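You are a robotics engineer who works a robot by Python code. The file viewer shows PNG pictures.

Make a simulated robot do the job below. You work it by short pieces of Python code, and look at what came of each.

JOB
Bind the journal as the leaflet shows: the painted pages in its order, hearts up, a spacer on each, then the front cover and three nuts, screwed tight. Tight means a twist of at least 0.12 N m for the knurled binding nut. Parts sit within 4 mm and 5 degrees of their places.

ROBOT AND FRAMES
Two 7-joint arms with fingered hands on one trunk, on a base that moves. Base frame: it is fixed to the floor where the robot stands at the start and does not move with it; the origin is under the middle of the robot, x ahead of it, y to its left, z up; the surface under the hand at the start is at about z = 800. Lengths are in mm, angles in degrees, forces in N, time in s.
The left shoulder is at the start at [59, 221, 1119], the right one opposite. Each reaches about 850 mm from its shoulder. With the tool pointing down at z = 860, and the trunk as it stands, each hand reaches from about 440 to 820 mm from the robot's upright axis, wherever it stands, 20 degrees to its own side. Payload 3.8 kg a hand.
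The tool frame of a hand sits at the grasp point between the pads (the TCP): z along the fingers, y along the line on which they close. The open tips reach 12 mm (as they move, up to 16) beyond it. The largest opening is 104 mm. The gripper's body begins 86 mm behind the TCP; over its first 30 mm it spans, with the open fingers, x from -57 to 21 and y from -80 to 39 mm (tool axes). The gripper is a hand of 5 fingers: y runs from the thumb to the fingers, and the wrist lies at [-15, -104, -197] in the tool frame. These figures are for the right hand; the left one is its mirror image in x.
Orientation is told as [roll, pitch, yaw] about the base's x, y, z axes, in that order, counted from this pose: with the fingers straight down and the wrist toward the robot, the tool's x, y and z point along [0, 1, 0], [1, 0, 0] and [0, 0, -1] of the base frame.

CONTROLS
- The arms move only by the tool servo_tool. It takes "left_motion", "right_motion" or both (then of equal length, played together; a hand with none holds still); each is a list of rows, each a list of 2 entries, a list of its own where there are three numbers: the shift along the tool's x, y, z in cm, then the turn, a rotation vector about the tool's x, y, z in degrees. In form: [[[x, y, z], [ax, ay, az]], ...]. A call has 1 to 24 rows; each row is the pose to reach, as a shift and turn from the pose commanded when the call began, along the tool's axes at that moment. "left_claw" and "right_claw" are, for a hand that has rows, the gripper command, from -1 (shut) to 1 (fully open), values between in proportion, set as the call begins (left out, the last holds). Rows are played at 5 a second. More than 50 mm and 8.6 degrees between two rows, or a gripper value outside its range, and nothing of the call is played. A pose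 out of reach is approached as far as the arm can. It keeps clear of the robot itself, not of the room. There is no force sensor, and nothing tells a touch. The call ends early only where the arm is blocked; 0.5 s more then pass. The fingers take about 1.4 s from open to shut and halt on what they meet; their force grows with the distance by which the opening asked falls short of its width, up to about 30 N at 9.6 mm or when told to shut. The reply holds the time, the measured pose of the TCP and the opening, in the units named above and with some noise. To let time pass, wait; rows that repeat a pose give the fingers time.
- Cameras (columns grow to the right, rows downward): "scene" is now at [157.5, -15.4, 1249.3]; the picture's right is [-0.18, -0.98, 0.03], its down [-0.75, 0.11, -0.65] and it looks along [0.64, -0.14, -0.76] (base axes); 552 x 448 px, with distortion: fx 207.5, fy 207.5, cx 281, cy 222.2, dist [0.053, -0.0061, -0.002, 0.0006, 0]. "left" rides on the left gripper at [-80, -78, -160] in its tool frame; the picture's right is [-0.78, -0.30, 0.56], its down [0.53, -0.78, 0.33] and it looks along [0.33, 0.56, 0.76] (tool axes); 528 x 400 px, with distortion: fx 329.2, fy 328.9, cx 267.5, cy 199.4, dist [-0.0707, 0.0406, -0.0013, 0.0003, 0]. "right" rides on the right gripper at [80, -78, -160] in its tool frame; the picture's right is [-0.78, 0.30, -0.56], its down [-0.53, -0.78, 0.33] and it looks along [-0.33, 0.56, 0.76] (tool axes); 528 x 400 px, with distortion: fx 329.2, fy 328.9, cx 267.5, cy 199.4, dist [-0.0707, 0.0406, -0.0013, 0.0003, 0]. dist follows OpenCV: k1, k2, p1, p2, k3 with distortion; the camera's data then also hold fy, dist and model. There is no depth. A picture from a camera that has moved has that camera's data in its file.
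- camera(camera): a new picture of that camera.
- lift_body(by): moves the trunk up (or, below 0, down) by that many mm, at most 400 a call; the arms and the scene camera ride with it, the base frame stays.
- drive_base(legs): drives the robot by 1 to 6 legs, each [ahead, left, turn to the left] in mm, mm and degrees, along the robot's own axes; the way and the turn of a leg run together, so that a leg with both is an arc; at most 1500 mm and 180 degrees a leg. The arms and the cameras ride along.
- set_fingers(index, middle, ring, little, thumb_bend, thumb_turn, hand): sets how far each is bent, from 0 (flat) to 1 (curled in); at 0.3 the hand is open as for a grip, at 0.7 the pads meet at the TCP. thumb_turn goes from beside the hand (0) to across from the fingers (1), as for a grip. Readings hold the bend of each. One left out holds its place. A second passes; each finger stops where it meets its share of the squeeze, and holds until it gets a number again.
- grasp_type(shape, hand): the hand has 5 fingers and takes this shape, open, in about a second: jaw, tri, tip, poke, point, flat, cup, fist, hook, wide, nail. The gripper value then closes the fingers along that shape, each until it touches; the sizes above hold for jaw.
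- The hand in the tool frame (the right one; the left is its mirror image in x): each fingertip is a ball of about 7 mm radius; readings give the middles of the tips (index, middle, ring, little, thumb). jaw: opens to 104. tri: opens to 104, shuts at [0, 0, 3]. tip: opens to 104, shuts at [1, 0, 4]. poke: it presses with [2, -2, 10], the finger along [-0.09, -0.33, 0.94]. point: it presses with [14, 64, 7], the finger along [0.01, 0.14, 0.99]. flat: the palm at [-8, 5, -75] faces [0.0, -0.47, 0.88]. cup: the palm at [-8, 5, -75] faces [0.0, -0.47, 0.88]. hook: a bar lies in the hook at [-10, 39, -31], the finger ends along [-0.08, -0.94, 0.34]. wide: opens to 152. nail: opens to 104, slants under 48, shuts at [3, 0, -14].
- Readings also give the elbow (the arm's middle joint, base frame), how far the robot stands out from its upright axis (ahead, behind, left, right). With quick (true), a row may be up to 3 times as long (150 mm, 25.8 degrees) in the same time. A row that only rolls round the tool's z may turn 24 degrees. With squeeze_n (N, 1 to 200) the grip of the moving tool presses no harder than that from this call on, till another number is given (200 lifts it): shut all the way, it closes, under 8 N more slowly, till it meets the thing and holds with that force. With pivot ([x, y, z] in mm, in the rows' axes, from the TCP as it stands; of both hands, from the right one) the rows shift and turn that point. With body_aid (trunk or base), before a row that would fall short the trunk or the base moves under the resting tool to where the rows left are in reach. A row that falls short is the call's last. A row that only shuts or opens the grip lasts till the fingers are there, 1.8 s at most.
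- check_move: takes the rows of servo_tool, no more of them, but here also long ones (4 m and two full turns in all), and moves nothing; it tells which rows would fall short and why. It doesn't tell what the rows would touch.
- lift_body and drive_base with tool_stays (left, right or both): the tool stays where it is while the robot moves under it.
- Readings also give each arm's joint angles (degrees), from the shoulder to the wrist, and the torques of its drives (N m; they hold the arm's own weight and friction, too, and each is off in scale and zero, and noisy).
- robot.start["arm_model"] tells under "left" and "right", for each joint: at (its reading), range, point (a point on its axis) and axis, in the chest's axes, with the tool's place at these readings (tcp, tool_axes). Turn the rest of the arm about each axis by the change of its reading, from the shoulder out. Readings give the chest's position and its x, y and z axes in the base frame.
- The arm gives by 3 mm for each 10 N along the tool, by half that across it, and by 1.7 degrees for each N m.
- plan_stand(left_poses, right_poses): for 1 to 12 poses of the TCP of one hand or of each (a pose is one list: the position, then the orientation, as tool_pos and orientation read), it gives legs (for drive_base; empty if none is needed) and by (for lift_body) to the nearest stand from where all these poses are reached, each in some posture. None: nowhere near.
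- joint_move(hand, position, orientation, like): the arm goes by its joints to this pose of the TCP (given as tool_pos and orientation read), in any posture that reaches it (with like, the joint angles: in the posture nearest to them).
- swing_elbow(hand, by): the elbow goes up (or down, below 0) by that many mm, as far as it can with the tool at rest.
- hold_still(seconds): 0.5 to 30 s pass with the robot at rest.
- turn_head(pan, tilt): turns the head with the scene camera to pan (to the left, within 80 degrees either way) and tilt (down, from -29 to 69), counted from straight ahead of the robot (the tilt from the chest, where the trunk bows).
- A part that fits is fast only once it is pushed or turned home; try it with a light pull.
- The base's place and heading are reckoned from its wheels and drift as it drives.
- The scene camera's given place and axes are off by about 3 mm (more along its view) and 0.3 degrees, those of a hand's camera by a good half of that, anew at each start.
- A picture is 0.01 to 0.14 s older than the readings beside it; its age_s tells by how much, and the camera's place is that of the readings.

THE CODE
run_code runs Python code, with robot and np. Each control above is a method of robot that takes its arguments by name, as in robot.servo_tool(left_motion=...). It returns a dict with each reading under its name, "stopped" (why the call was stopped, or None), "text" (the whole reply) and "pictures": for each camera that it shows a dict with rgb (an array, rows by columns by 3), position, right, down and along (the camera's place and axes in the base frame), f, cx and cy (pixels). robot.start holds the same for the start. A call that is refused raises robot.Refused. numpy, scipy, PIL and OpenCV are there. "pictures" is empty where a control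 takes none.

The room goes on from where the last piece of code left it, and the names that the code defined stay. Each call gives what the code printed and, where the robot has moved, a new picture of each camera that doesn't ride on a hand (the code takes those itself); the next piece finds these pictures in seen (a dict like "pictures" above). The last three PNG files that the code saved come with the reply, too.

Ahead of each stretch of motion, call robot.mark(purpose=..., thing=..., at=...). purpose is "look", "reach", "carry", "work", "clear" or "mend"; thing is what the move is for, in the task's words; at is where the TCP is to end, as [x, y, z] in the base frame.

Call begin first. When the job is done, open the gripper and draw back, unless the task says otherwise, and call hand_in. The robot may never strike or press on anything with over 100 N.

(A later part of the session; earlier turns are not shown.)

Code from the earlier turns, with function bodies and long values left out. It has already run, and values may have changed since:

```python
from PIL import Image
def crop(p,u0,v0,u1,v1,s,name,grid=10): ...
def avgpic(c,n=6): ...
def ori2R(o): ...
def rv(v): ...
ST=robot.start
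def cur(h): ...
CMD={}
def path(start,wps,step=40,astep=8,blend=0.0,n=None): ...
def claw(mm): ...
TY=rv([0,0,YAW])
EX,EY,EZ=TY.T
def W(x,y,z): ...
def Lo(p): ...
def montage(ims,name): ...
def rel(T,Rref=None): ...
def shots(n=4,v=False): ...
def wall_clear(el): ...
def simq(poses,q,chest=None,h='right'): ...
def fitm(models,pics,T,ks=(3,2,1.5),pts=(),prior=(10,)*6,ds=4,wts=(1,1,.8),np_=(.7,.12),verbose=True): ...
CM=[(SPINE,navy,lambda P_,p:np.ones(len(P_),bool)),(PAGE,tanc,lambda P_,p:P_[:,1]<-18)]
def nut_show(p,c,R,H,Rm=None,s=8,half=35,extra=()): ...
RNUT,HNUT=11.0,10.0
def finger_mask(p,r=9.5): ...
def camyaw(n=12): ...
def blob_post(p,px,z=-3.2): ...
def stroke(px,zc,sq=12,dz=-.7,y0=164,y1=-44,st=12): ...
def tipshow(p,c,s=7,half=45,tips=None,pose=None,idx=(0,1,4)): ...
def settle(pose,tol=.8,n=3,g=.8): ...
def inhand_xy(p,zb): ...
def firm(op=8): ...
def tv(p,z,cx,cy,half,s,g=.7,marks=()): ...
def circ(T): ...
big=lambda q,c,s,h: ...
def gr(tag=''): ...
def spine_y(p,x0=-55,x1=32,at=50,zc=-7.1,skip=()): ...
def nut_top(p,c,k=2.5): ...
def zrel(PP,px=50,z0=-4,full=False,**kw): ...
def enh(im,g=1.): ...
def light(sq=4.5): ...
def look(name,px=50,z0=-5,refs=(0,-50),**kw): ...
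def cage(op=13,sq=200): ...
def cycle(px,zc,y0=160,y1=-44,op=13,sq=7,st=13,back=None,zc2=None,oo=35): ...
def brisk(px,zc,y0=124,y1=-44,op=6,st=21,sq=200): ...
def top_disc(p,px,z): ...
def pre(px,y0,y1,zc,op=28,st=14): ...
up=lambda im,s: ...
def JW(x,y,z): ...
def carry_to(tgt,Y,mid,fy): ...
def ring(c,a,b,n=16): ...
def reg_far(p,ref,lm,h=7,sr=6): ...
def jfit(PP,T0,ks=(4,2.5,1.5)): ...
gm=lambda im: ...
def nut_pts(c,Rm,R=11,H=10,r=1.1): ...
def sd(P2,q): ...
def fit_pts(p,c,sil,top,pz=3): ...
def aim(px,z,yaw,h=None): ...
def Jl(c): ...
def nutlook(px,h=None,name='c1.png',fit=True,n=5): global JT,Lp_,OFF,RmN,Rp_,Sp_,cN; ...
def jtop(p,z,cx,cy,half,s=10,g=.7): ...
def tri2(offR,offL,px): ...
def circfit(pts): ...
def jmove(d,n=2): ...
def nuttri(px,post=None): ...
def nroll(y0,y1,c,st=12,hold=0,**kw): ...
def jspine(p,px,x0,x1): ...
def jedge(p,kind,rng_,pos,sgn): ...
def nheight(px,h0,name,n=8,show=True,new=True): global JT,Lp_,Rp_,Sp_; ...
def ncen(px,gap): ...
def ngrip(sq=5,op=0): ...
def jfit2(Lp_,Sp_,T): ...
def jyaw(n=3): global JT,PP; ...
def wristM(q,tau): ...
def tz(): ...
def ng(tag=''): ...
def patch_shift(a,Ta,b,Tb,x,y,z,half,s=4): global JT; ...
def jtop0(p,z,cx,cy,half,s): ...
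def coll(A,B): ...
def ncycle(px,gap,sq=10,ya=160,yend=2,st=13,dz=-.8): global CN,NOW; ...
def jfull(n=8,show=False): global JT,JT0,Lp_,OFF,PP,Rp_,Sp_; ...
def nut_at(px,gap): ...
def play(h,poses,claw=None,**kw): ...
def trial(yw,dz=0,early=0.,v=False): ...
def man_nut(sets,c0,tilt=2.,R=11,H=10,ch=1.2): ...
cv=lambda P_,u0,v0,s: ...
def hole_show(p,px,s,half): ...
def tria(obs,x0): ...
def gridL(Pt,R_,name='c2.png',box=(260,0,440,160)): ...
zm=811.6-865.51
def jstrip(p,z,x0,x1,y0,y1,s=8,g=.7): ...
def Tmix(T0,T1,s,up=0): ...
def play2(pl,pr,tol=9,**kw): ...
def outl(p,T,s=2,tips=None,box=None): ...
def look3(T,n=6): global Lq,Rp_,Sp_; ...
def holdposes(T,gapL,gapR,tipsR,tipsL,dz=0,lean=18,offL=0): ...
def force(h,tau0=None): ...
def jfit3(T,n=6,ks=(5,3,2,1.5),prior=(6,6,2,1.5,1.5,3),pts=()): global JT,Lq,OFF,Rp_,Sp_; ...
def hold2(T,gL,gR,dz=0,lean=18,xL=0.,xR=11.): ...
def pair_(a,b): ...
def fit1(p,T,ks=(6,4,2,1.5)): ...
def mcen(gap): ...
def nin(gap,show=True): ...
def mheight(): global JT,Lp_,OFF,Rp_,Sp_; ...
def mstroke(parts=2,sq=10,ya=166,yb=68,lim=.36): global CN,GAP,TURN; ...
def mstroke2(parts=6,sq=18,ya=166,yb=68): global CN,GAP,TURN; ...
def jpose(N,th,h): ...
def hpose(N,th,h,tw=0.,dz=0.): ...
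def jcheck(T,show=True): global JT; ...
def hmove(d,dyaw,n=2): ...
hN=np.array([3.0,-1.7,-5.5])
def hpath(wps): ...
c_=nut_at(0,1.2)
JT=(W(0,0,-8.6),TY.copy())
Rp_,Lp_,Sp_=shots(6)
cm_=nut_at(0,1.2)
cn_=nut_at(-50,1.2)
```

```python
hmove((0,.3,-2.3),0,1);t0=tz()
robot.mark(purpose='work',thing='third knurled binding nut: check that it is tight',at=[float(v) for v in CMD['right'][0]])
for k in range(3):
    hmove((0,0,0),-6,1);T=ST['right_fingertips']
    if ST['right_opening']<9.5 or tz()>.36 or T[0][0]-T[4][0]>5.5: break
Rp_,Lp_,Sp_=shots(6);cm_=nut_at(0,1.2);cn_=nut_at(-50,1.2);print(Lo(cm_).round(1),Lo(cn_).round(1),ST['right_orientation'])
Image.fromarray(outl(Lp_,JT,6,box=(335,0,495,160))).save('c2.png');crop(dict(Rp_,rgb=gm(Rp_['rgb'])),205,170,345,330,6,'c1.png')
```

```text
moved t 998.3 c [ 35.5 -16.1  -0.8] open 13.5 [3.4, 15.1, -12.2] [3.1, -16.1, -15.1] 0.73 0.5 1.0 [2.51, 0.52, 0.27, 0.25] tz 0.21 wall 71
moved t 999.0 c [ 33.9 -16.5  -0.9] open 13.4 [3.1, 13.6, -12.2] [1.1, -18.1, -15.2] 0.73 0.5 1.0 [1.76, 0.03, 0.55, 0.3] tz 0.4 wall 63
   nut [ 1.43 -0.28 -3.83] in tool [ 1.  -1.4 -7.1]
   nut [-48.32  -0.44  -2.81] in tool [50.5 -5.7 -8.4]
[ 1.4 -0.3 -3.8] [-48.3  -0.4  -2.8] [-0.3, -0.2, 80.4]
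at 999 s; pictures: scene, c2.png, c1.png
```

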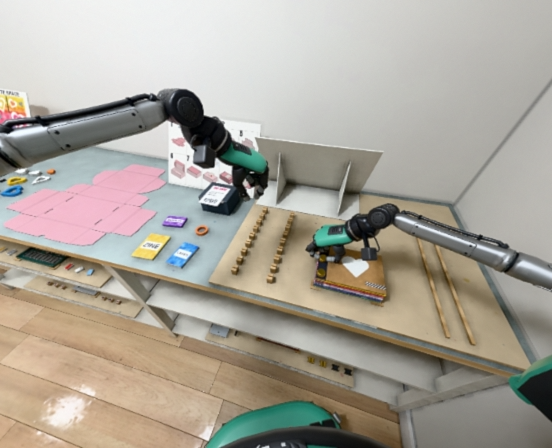

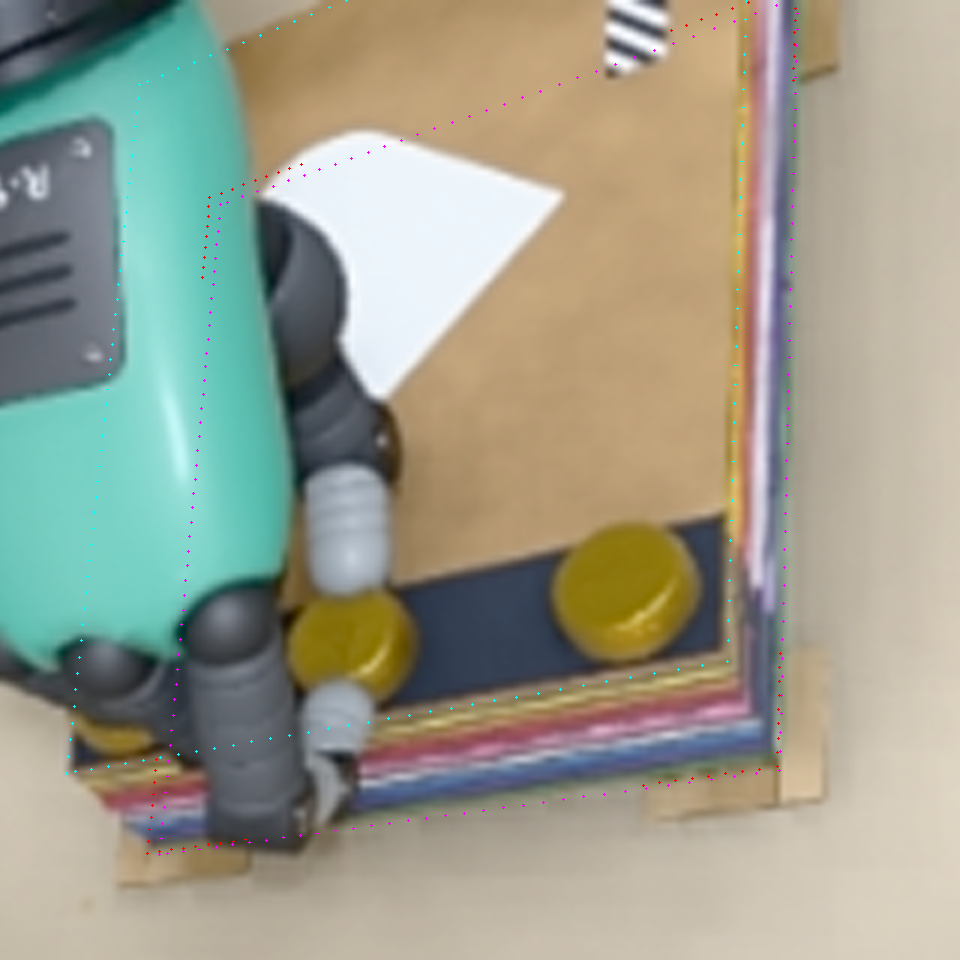

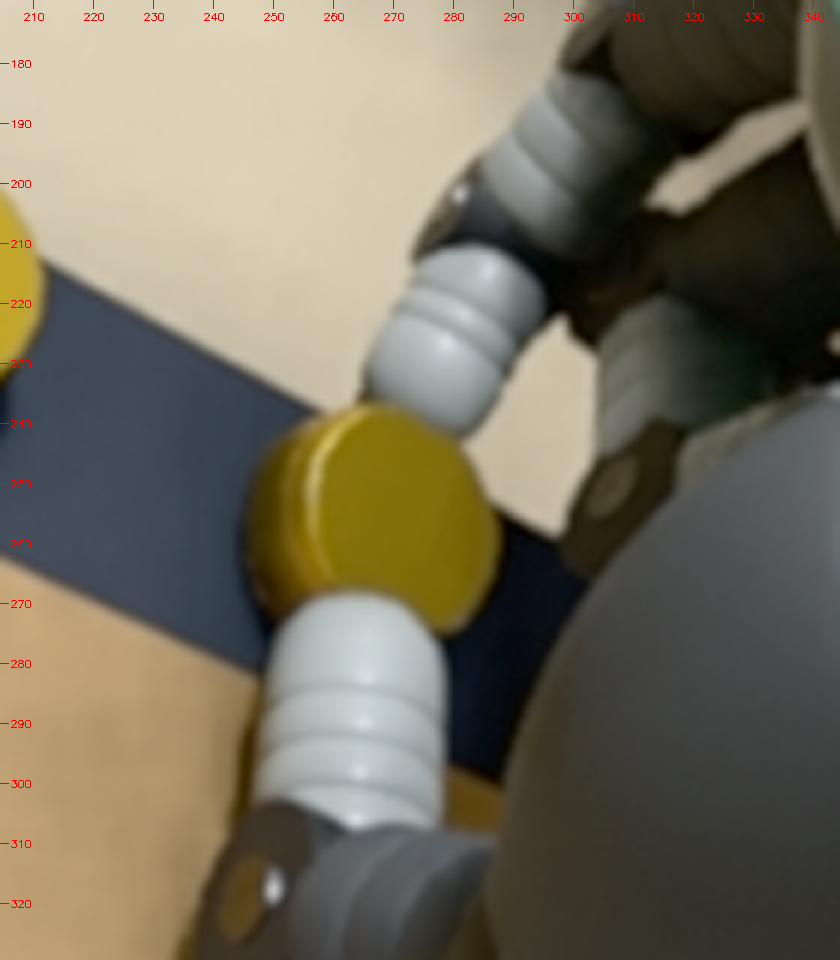

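```python
hN=np.array([3.3,-1.7,-5.5]);p0,R0=CMD['right'];Rn=ori2R([0,0,97]);c0=p0+R0@hN
cf=c0+TY@np.array([50,0,0.])+EZ*2.5
robot.mark(purpose='reach',thing='knurled binding nut on the far post: recheck',at=[float(v) for v in cf-Rn@hN])
ps=[(p0,R0),(p0+EZ*3,R0)]+path((p0+EZ*3,R0),[(p0+EZ*19,R0),(cf-Rn@hN+EZ*17,Rn)],step=16,blend=.4)
Q,E,t=simq(ps,ST['right_joint angles']);print(t);assert min(wall_clear(e) for e in E)>34
play('right',ps,claw=claw(35),squeeze_n=200)
JT=(W(.8,0,-8.6),TY.copy());jfull();jfull()
for px in (-50,0,50): print(Lo(nut_at(px,1.2)).round(2))
Image.fromarray(outl(Lp_,JT,6,box=(335,0,495,160))).save('c2.png')
montage([tv(Lp_,-49.9,-60,5,25,16),tv(Lp_,-49.9,60,5,25,16)],'c1.png')
```

```text
wall 64 table 213 err 0.0 min|j6| 49 margin [106, 75, 93, 40, 68, 49, 112] maxdq 8
   journal (array([-3.27, -0.18, -5.96]), array([-0.31, -0.38,  0.45])) off [-3.4  1.   2.2] n 51 mad 0.18;  n 95 mad 0.36;  n 90 mad 0.24; cam [
   journal (array([-3.8 ,  1.03, -3.84]), array([-0.82,  0.24,  0.14])) off [-2.3  3.2  0.6] n 38 mad 0.1;  n 89 mad 0.26;  n 99 mad 0.53; cam [-
   nut [-45.73  -1.93  -8.68] in tool [97.7 14.5 10.1]
[-49.52  -1.01  -3.69]
   nut [ 1.84  0.39 -5.42] in tool [50.7  7.3  7.1]
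[-1.94  1.47 -0.68]
   nut [50.08 -0.12 -4.75] in tool [ 3.5 -3.   6.5]
[46.29  1.09 -0.2 ]
at 1002 s; pictures: scene, c2.png, c1.png
```

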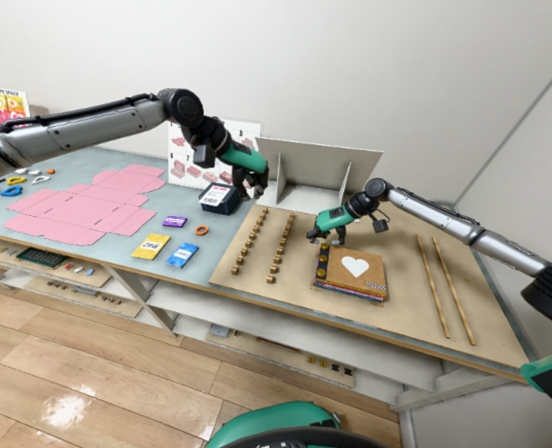

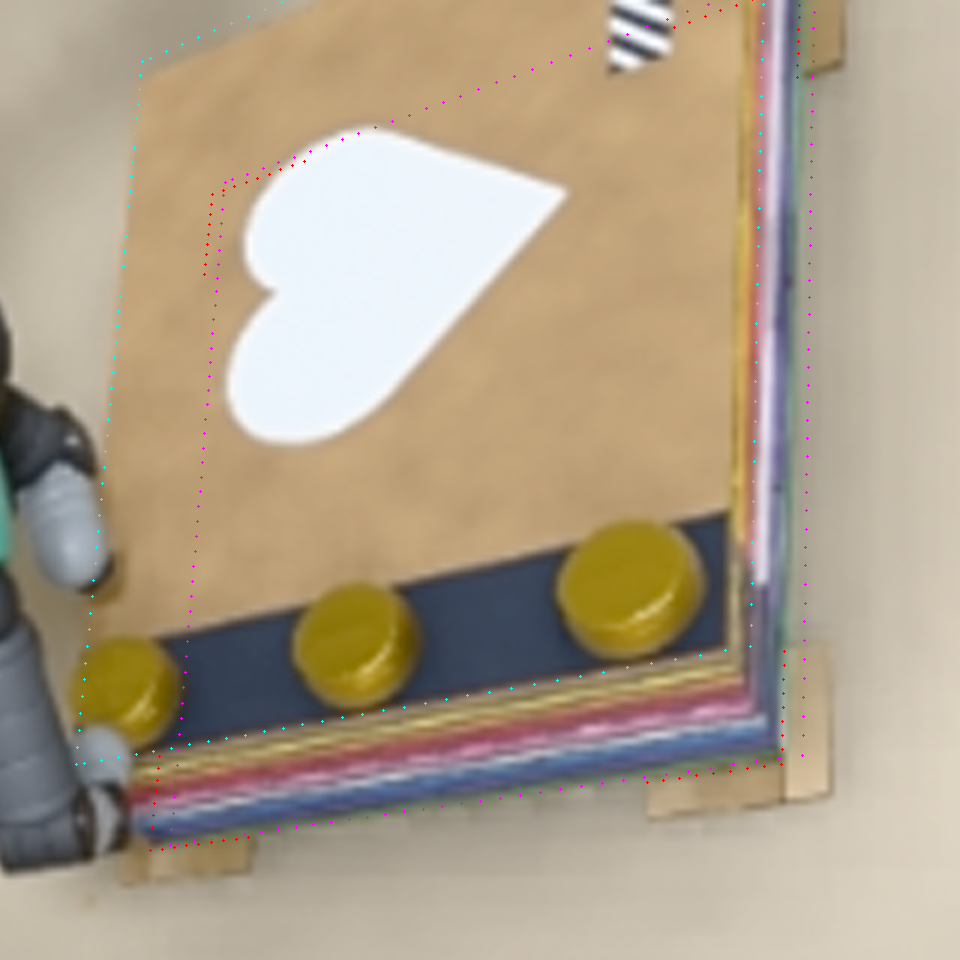

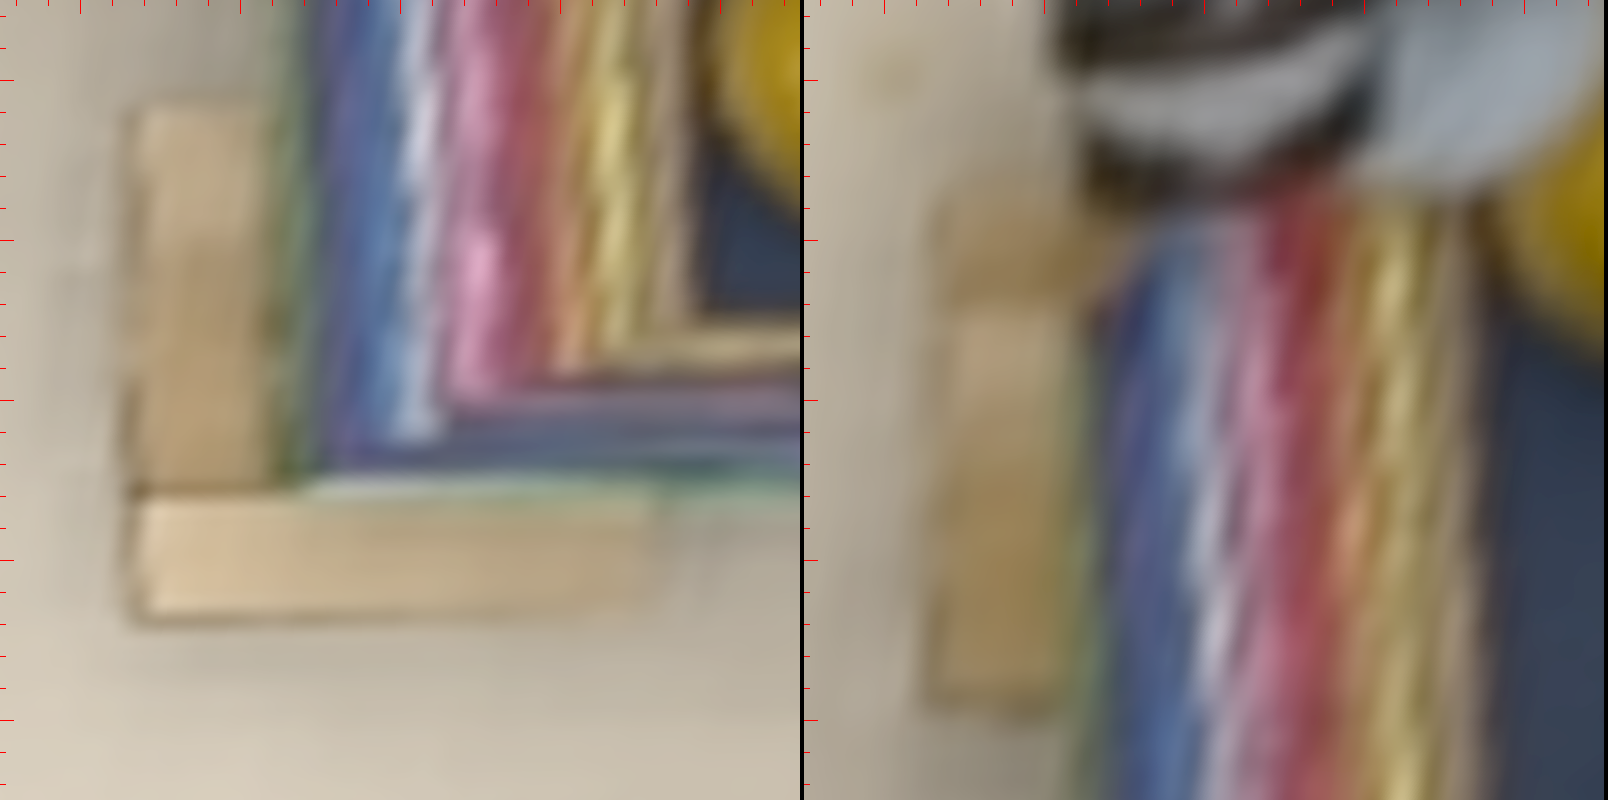

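```python
JT=(W(.5,0,-8.6),TY.copy());Rp_,Lp_,Sp_=shots(12);print('left cam at',Lo(Lp_['position']).round(),'right',Lo(Rp_['position']).round())
Image.fromarray(np.vstack([jstrip(Lp_,zm,-80,80,-32,28,10)])).save('c1.png')
crop(dict(Rp_,rgb=gm(Rp_['rgb'])),0,100,330,400,3,'c3.png',grid=20);crop(dict(Sp_,rgb=gm(Sp_['rgb'])),300,235,400,310,10,'c2.png')
```

```text
left cam at [-138.  204.  345.] right [-11. -91. 165.]
at 1002 s; pictures: c1.png, c3.png, c2.png
```

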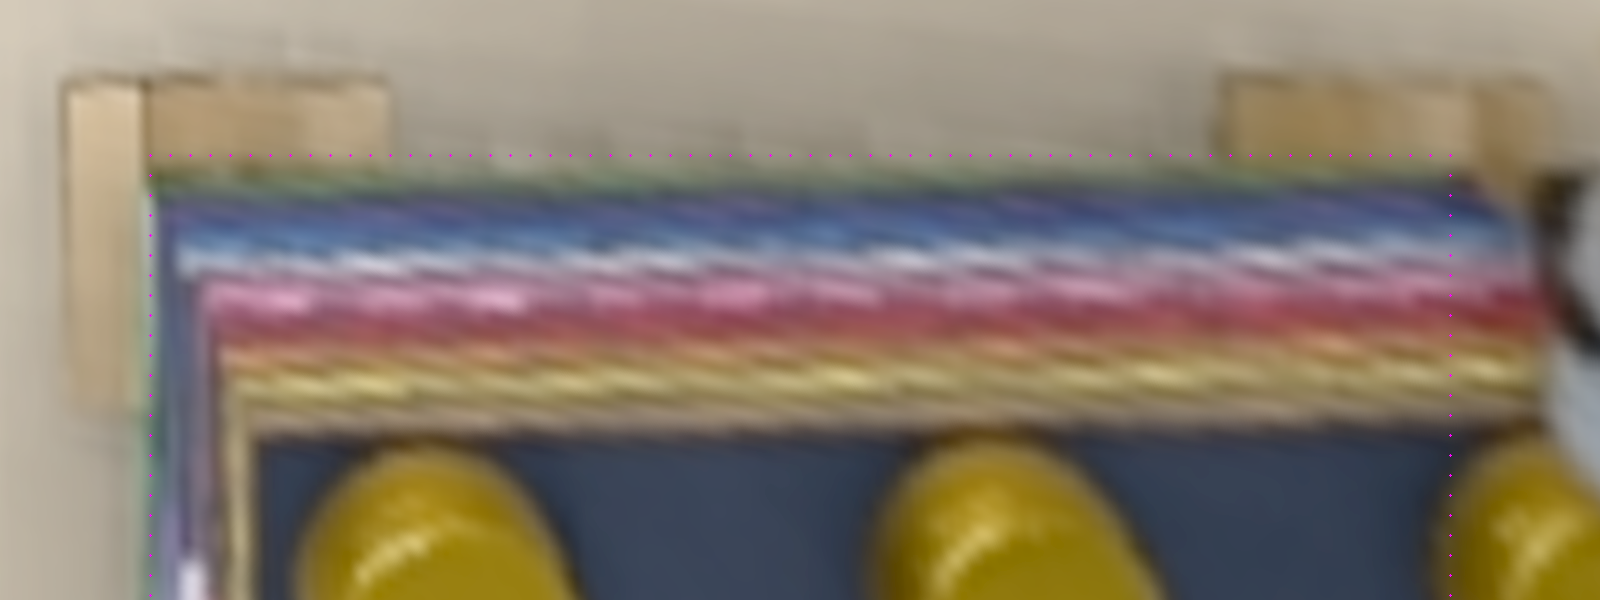

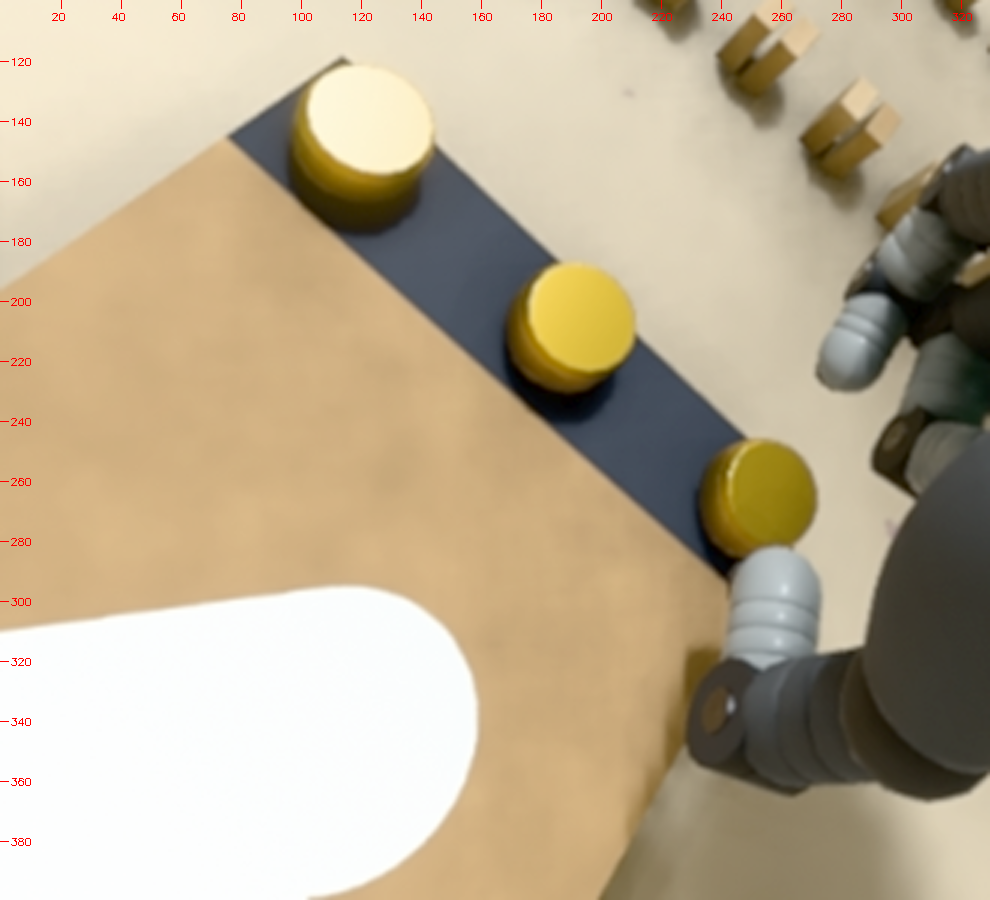

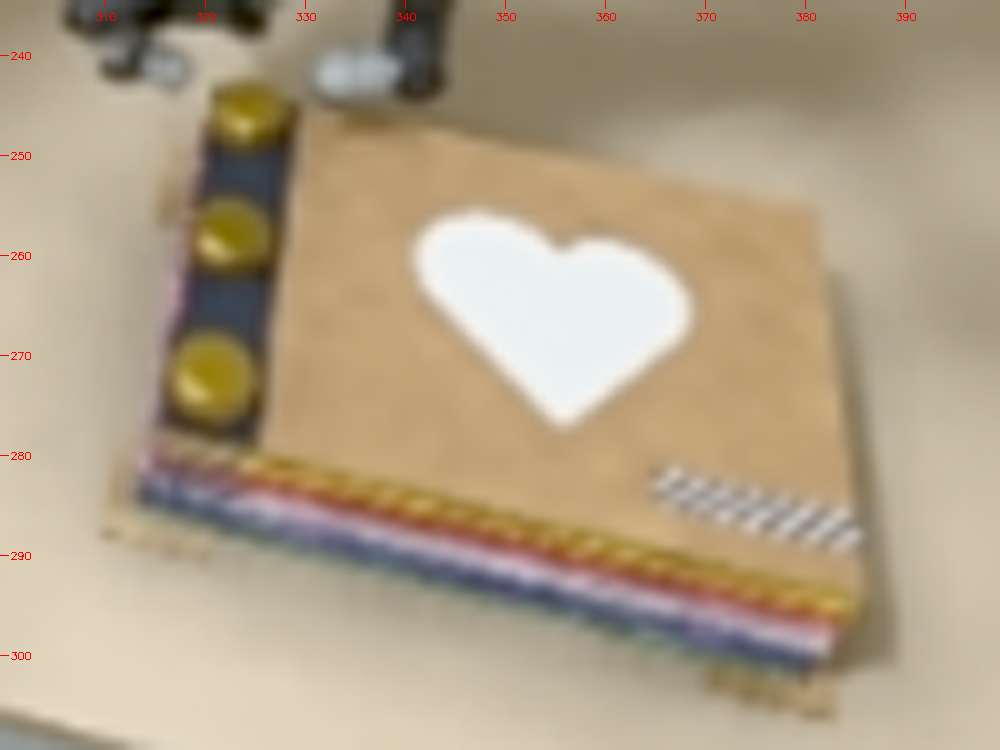

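```python
pts=[(1,(-65,12.5,1.5),(455.9,107.5)),(1,(-65,-14.4,1.5),(455.9,84.8)),(1,(65,-167.5,1.5),(358,13.2)),(0,(-65,12.5,1.5),(113.8,118.6)),(0,(-65,-14.4,1.5),(75.3,144.6)),(2,(65,-167.5,1.5),(381,255)),(2,(-65,-14.4,1.5),(325,279))]
T=fitm(CM,[Rp_,Lp_,Sp_],(W(.8,-.5,-5.8),TY@rv([1,.8,0])),ks=(0,1.5,1.2),pts=pts,prior=(2,2,2,.6,.8,1),np_=(2.,.25));print(rel(T));JT=T
OFF=np.array(Rp_['position'])-Rp_['_raw']['position'];print(OFF)
for px in (-50,0,50): c_=nut_at(px,1.2);print(Lo(c_).round(2))
Image.fromarray(outl(Lp_,JT,6,box=(335,0,495,160))).save('c2.png');Image.fromarray(outl(Rp_,JT,3,box=(0,100,330,400))).save('c1.png')
```

```text
n 49 mad 0.1;  n 100 mad 0.16;  n 98 mad 0.31; cam [ 0.2 -1.4  0.2  0.3 -0.1 -0. ]
(array([ 0.12,  0.01, -5.9 ]), array([0.11, 1.44, 0.03]))
[-0.74  1.18  0.46]
   nut [-49.22  -1.61  -8.91] in tool [98.7 16.  11.3]
[-49.09  -1.63  -4.98]
   nut [-0.72  0.52 -5.46] in tool [50.7  8.2  9. ]
[-0.52  0.52 -2.74]
   nut [48.54  0.44 -4.99] in tool [ 2.5 -1.9  9.8]
[48.73  0.47 -3.51]
at 1002 s; pictures: c2.png, c1.png
```

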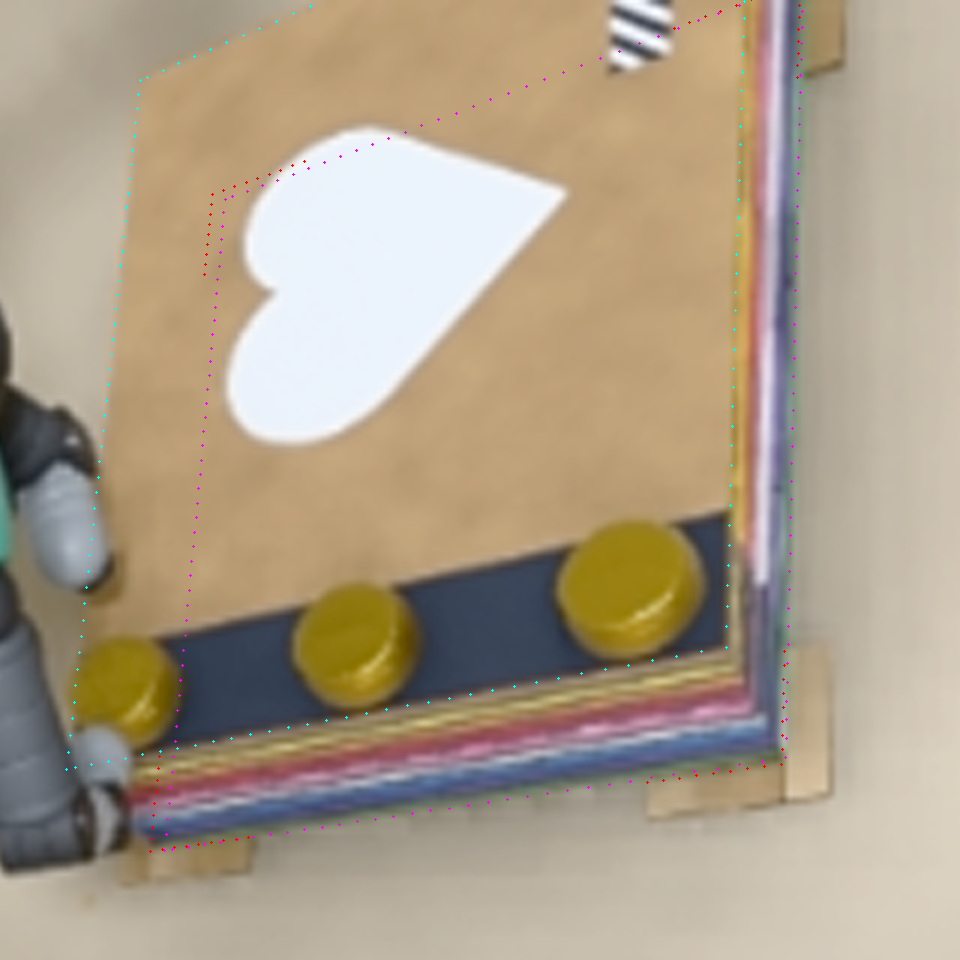

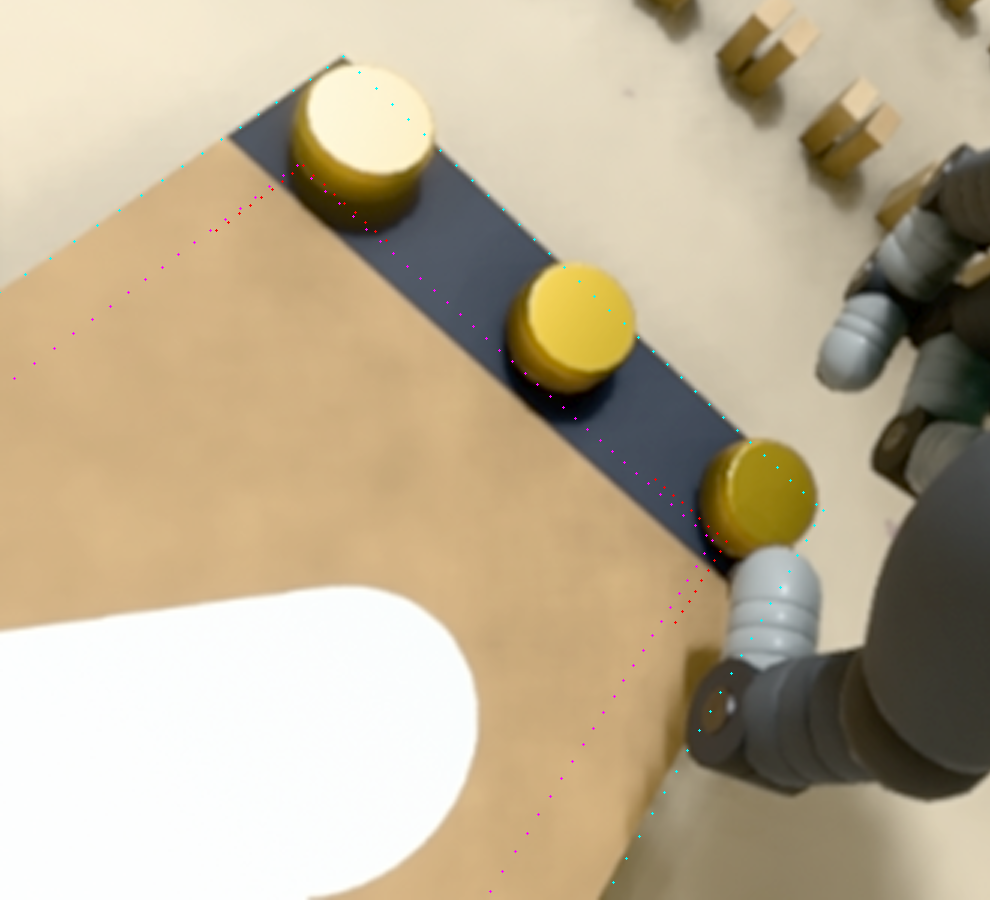

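```python
p0,R0=CMD['right'];pn=p0-EZ*16.5+R0[:,0]*0.;CN=pn+R0@hN
play('right',[(p0-EZ*9,R0),(pn,R0)]);PXY=(48.5,.4);OFFN=OFF.copy();c_,h_=nin(2.,False)
assert abs(h_[0]-2.8)<2.2
ngrip(200,6)
robot.mark(purpose='mend',thing='the journal: draw its spine the last millimetre into the corner blocks',at=[float(v) for v in pn+TY@np.array([3,0,-2.])])
hpath([((1.5,0,0),0),((3.2,0,-1),0),((3.2,0,-2.5),0)])
Rp_,Lp_,Sp_=shots(10);JS=JT;JT=(W(.5,0,-8.6),TY.copy());Image.fromarray(jstrip(Lp_,zm,-80,80,-32,28,10)).save('c1.png');JT=JS
```

```text
nut in tool [ 0.7 -2.3 -7.4] centre in arm axes [ 1.4 -0.4  0. ]
 grip t 1003.9 c [ 0.9 -2.6 -0.6] open 14.4 [4.2, 13.9, -12.9] [2.8, -17.1, -13.4] 0.73 0.5 1.0 [2.81, 0.62, 0.18, 0.2] tz 0.16 wall 113
moved t 1005.0 c [ 1.4 -2.4 -0.8] open 13.8 [3.6, 13.2, -12.2] [2.8, -17.1, -13.4] 0.73 0.5 1.0 [1.63, -0.2, 1.32, -0.1] tz 0.08 wall 116
at 1005 s; pictures: scene, c1.png
```

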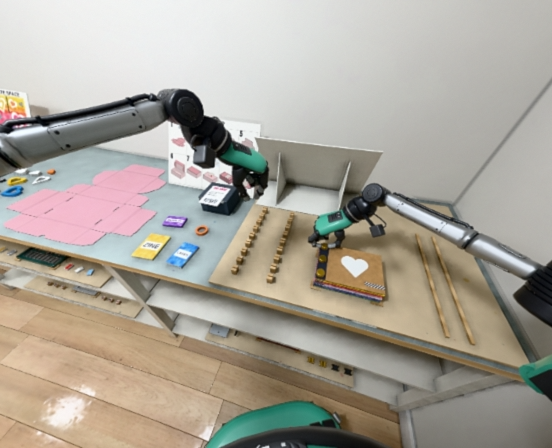

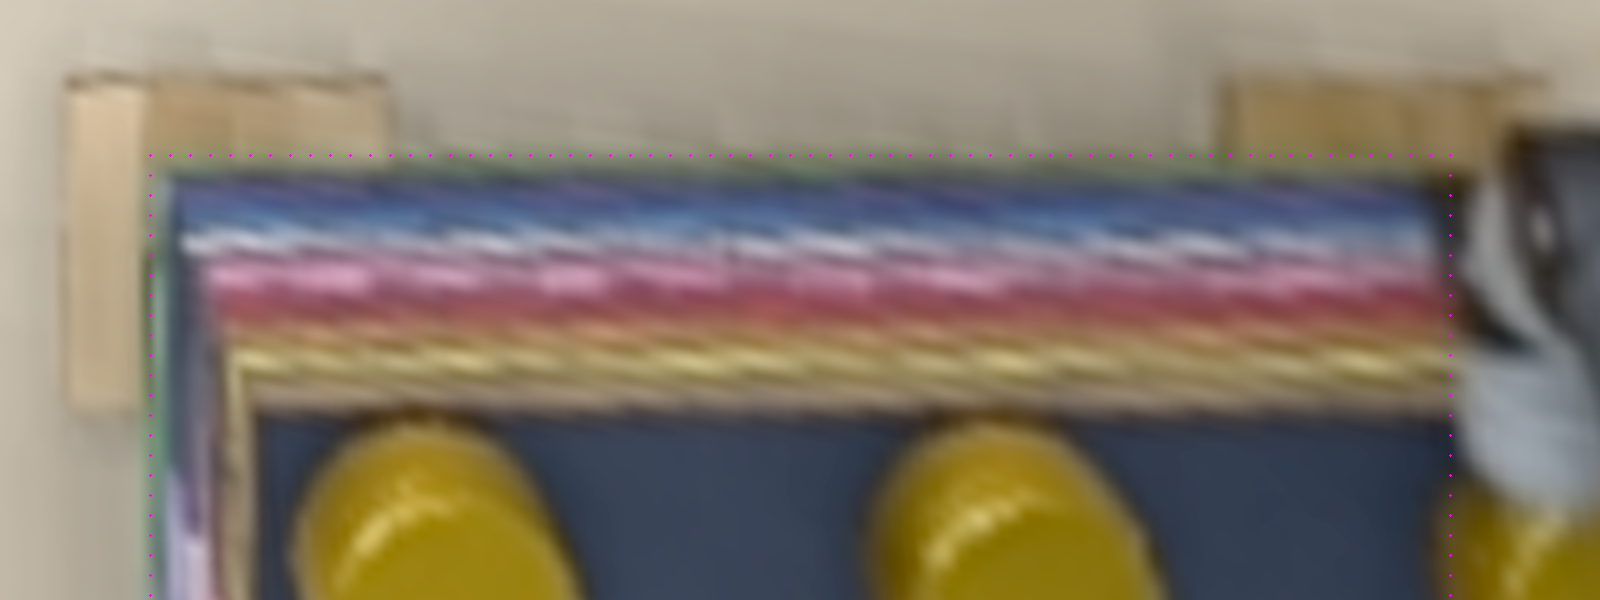

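```python
robot.mark(purpose='work',thing='knurled binding nut on the far post: check that it is tight',at=[float(v) for v in CMD['right'][0]])
hmove((-2.2,-1,1.5),-4,1);
for k in range(4):
    T=ST['right_fingertips']
    if ST['right_opening']<9.5 or tz()>.38 or T[0][0]-T[4][0]>5.5: break
    hmove((0,0,0),-6,1)
print(ST['right_orientation'])
crop(dict(rgb=gm(avgpic('right',3)['rgb'])),205,170,345,330,5,'c1.png')
```

```text
moved t 1005.8 c [ 1.1 -2.3 -0.9] open 13.8 [3.6, 13.2, -12.2] [2.0, -18.3, -14.7] 0.73 0.5 1.0 [1.53, -0.34, 1.14, 0.01] tz 0.2 wall 111
moved t 1006.4 c [ 1.  -1.5  0. ] open 13.6 [3.6, 13.2, -12.2] [0.5, -17.6, -13.9] 0.73 0.5 1.0 [1.38, -0.29, 0.8, 0.06] tz 0.21 wall 98
moved t 1007.0 c [ 0.4 -1.   0.1] open 13.5 [3.6, 13.2, -12.2] [-1.1, -17.6, -13.9] 0.73 0.5 1.0 [1.43, -0.19, 0.79, 0.15] tz 0.28 wall 93
moved t 1007.7 c [ 0.9 -0.8  0.1] open 13.2 [4.2, 13.9, -11.4] [-1.1, -17.6, -13.9] 0.73 0.5 1.0 [0.73, -0.51, 0.65, 0.17] tz 0.37 wall 82
moved t 1008.4 c [ 0.4 -0.7  0.3] open 13.3 [5.4, 13.6, -11.1] [-1.6, -17.4, -14.4] 0.73 0.5 1.0 [-0.03, -1.03, 0.67, 0.33] tz 0.7 wall 81
[0.1, -0.8, 70.0]
at 1008 s; pictures: scene, c1.png
```

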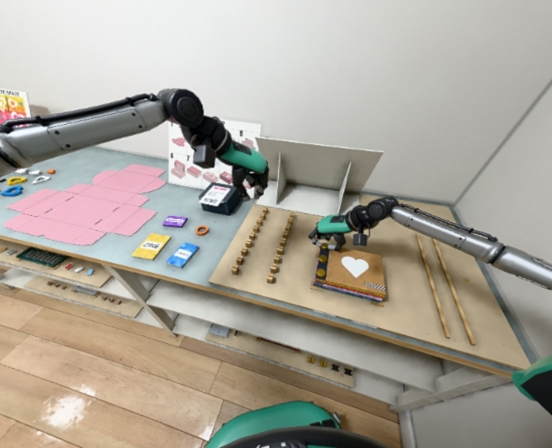

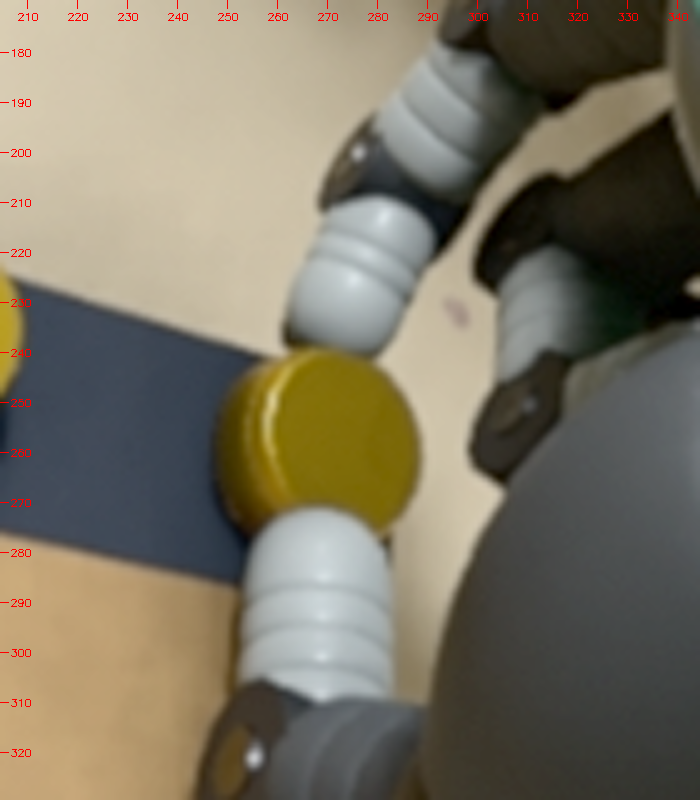

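```python
import inspect
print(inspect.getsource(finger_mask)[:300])
Rp_,Lp_,Sp_=shots()
from PIL import Image
Image.fromarray(Lp_['rgb']).resize((1056,800),Image.BICUBIC).save('a1.png')
Image.fromarray(Rp_['rgb']).resize((1056,800),Image.BICUBIC).save('a2.png')
print(ST['right_joint angles'],ST['right_elbow'],ST['right_orientation'],ST['right_tool_pos'],OFF,OFFN,CN)
print(Lo(cur('right')[0]+cur('right')[1]@hN+OFFN), Jl(cur('right')[0]+cur('right')[1]@hN+OFFN))
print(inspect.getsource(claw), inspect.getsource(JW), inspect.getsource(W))
```

```text
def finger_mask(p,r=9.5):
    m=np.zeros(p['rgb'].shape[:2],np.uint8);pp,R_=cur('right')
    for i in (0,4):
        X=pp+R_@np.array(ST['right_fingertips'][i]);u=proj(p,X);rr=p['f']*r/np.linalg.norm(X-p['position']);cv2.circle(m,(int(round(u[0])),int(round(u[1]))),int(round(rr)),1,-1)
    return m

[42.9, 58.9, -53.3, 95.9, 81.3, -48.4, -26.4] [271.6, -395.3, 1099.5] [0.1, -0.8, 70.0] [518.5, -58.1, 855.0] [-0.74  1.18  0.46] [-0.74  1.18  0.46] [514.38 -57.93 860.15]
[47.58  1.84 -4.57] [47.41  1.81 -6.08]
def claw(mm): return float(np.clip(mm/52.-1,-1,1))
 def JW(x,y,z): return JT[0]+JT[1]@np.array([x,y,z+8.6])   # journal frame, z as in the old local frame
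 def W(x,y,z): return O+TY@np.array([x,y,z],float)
at 1008 s; pictures: a1.png, a2.png
```

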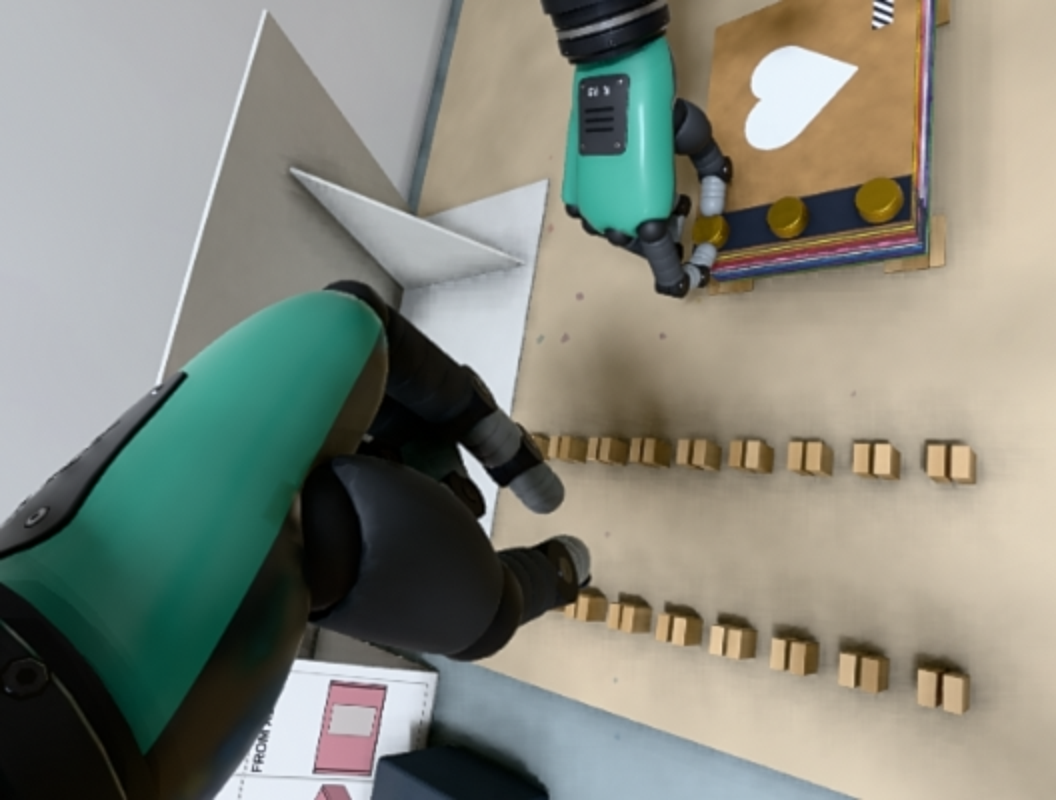

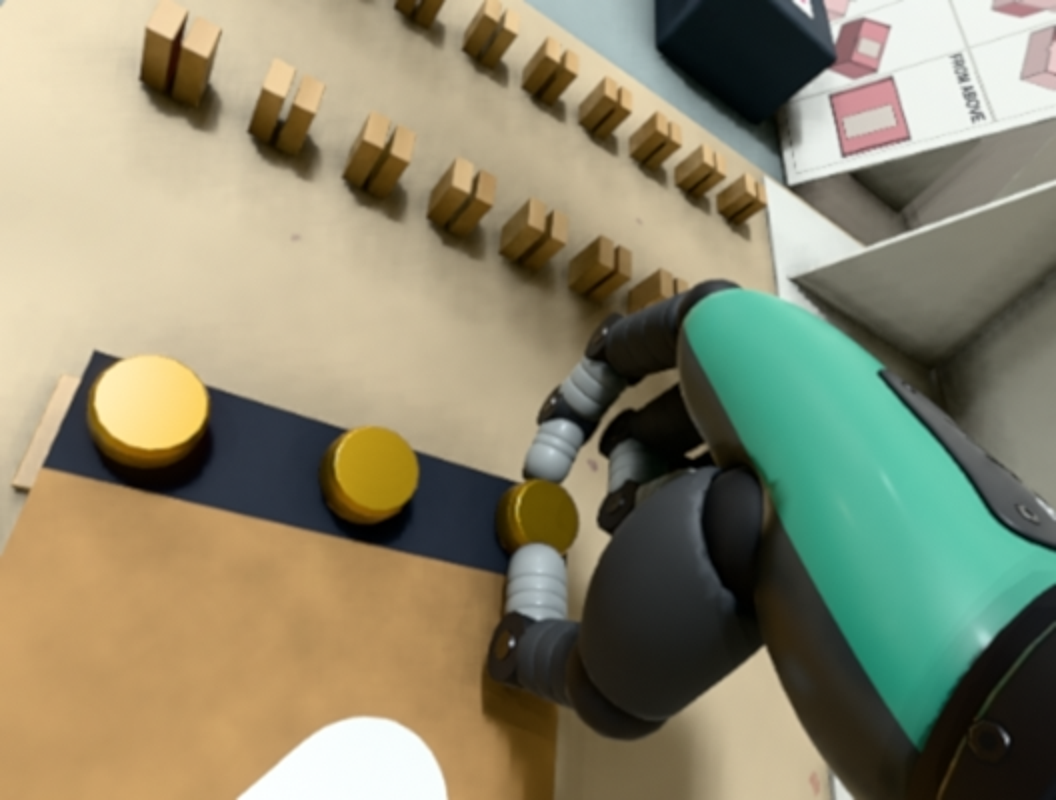

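```python
ng()
print(RNUT,HNUT)
JT=(W(.5,0,-8.6),TY.copy())
for px in (-50,0,50):
    print(px);c=nut_at(px,1.2)
cN=nut_at(-50,1.2)
montage([gm(nut_show(Rp_,cN,11,10,s=8,half=60)),gm(nut_show(Lp_,cN,11,10,s=8,half=50))],'c1.png')
p0,R0=CMD['right'];c0=p0+R0@hN
print('c0 journal',Jl(c0+OFFN).round(1))
```

```text
t 1008.4 c [ 0.4 -0.7  0.3] open 13.3 [5.4, 13.6, -11.1] [-1.6, -17.4, -14.4] 0.73 0.5 1.0 [-0.03, -1.03, 0.67, 0.33] tz 0.7 wall 81
11.0 10.0
-50
   nut [-49.64   0.33  -5.71] in tool [ 96.2 -28.6  -4.6]
0
   nut [ 1.26  0.13 -5.96] in tool [ 47.1 -15.4  -4.2]
50
   nut [50.29 -0.16 -4.77] in tool [-0.3 -2.8 -5.3]
   nut [-49.64   0.33  -5.71] in tool [ 96.2 -28.6  -4.6]
c0 journal [47.6  1.5 -5.9]
at 1008 s; pictures: c1.png
```

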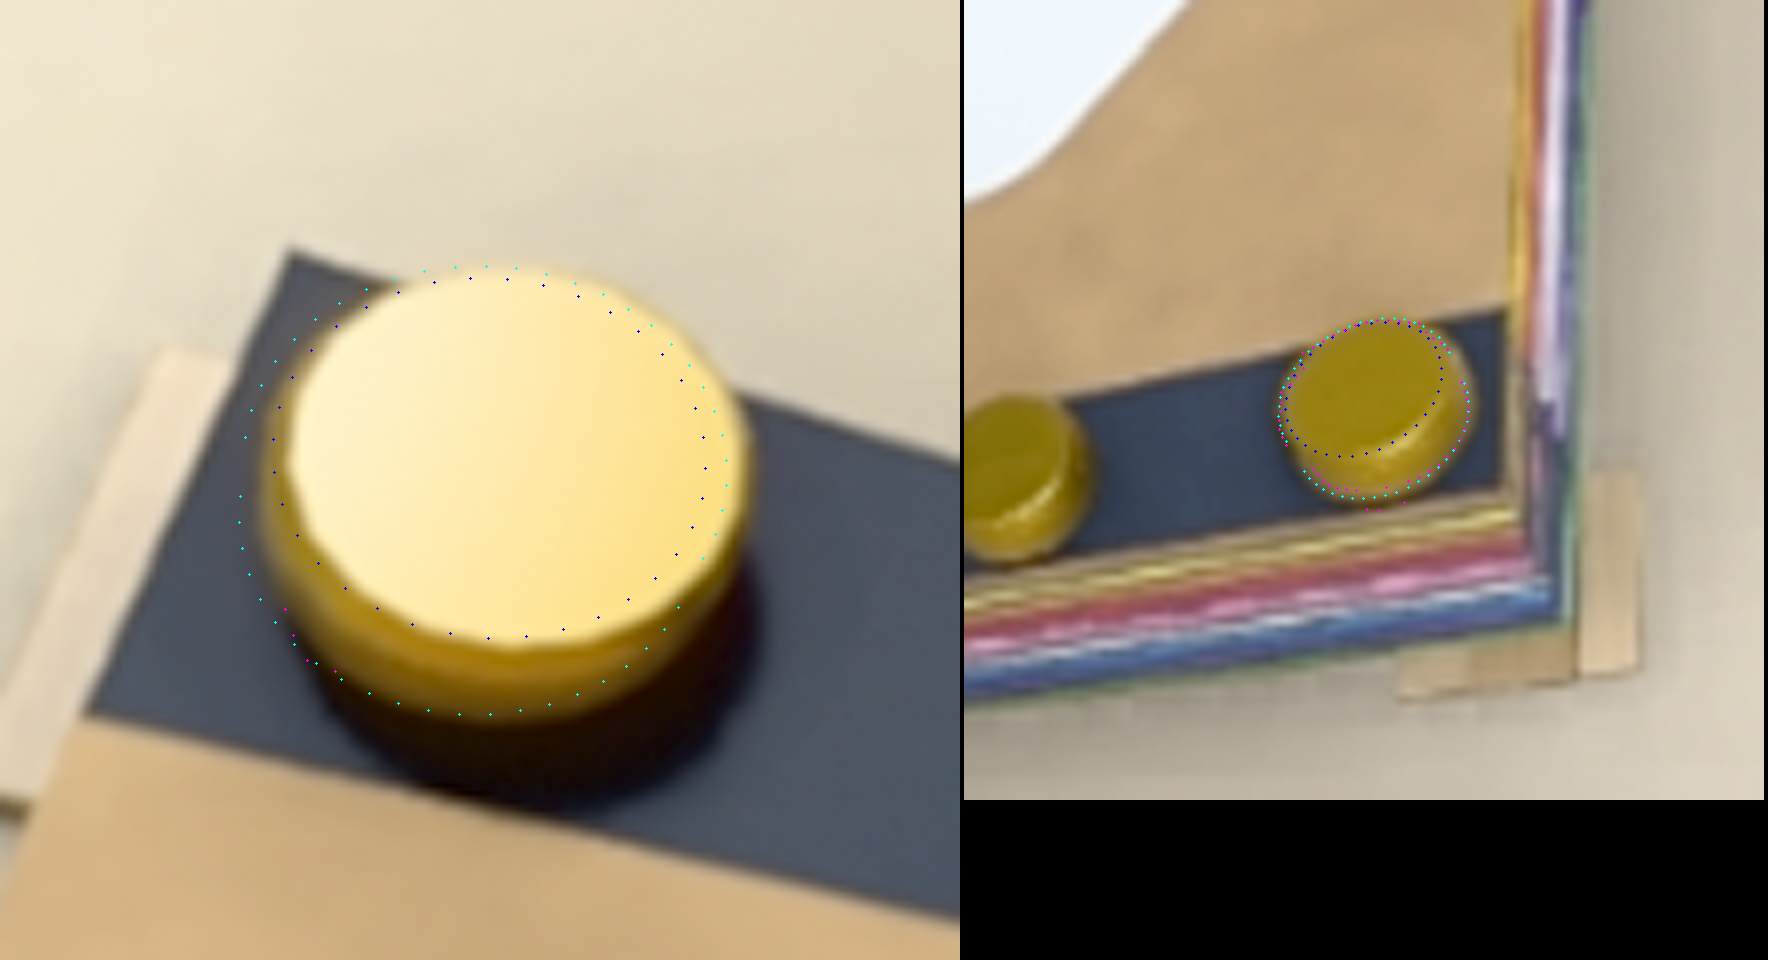

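```python
p0,R0=CMD['right']
robot.mark(purpose='clear',thing='far nut',at=(p0+[0,0,22]).tolist())
play('right',[(p0,R0),(p0,R0),(p0,R0),(p0+[0,0,8],R0),(p0+[0,0,22],R0)],claw=claw(36),squeeze_n=200)
ng('up')
Rp_,Lp_,Sp_=shots()
for px in (-50,0,50):
    print(px);c=nut_at(px,1.2)
Image.fromarray(Rp_['rgb']).resize((1056,800),Image.BICUBIC).save('a2.png')
Image.fromarray(jstrip(Lp_,zm,-80,80,-32,28,10)).save('a1.png')
```

```text
up t 1010.6 c [ 3.1 -2.9 21.8] open 36.7 [2.1, 26.5, -14.9] [2.5, -26.0, -14.7] 0.67 0.46 1.0 [2.44, 0.57, 0.46, 0.16] tz 0.06 wall 76
-50
   nut [-49.92   0.4   -4.73] in tool [ 99.5 -28.9  15.5]
0
   nut [ 1.6   0.53 -4.5 ] in tool [ 50.  -14.6  15.6]
50
   nut [50.69  0.38 -4.02] in tool [ 2.8 -1.2 15.4]
at 1011 s; pictures: scene, a2.png, a1.png
```

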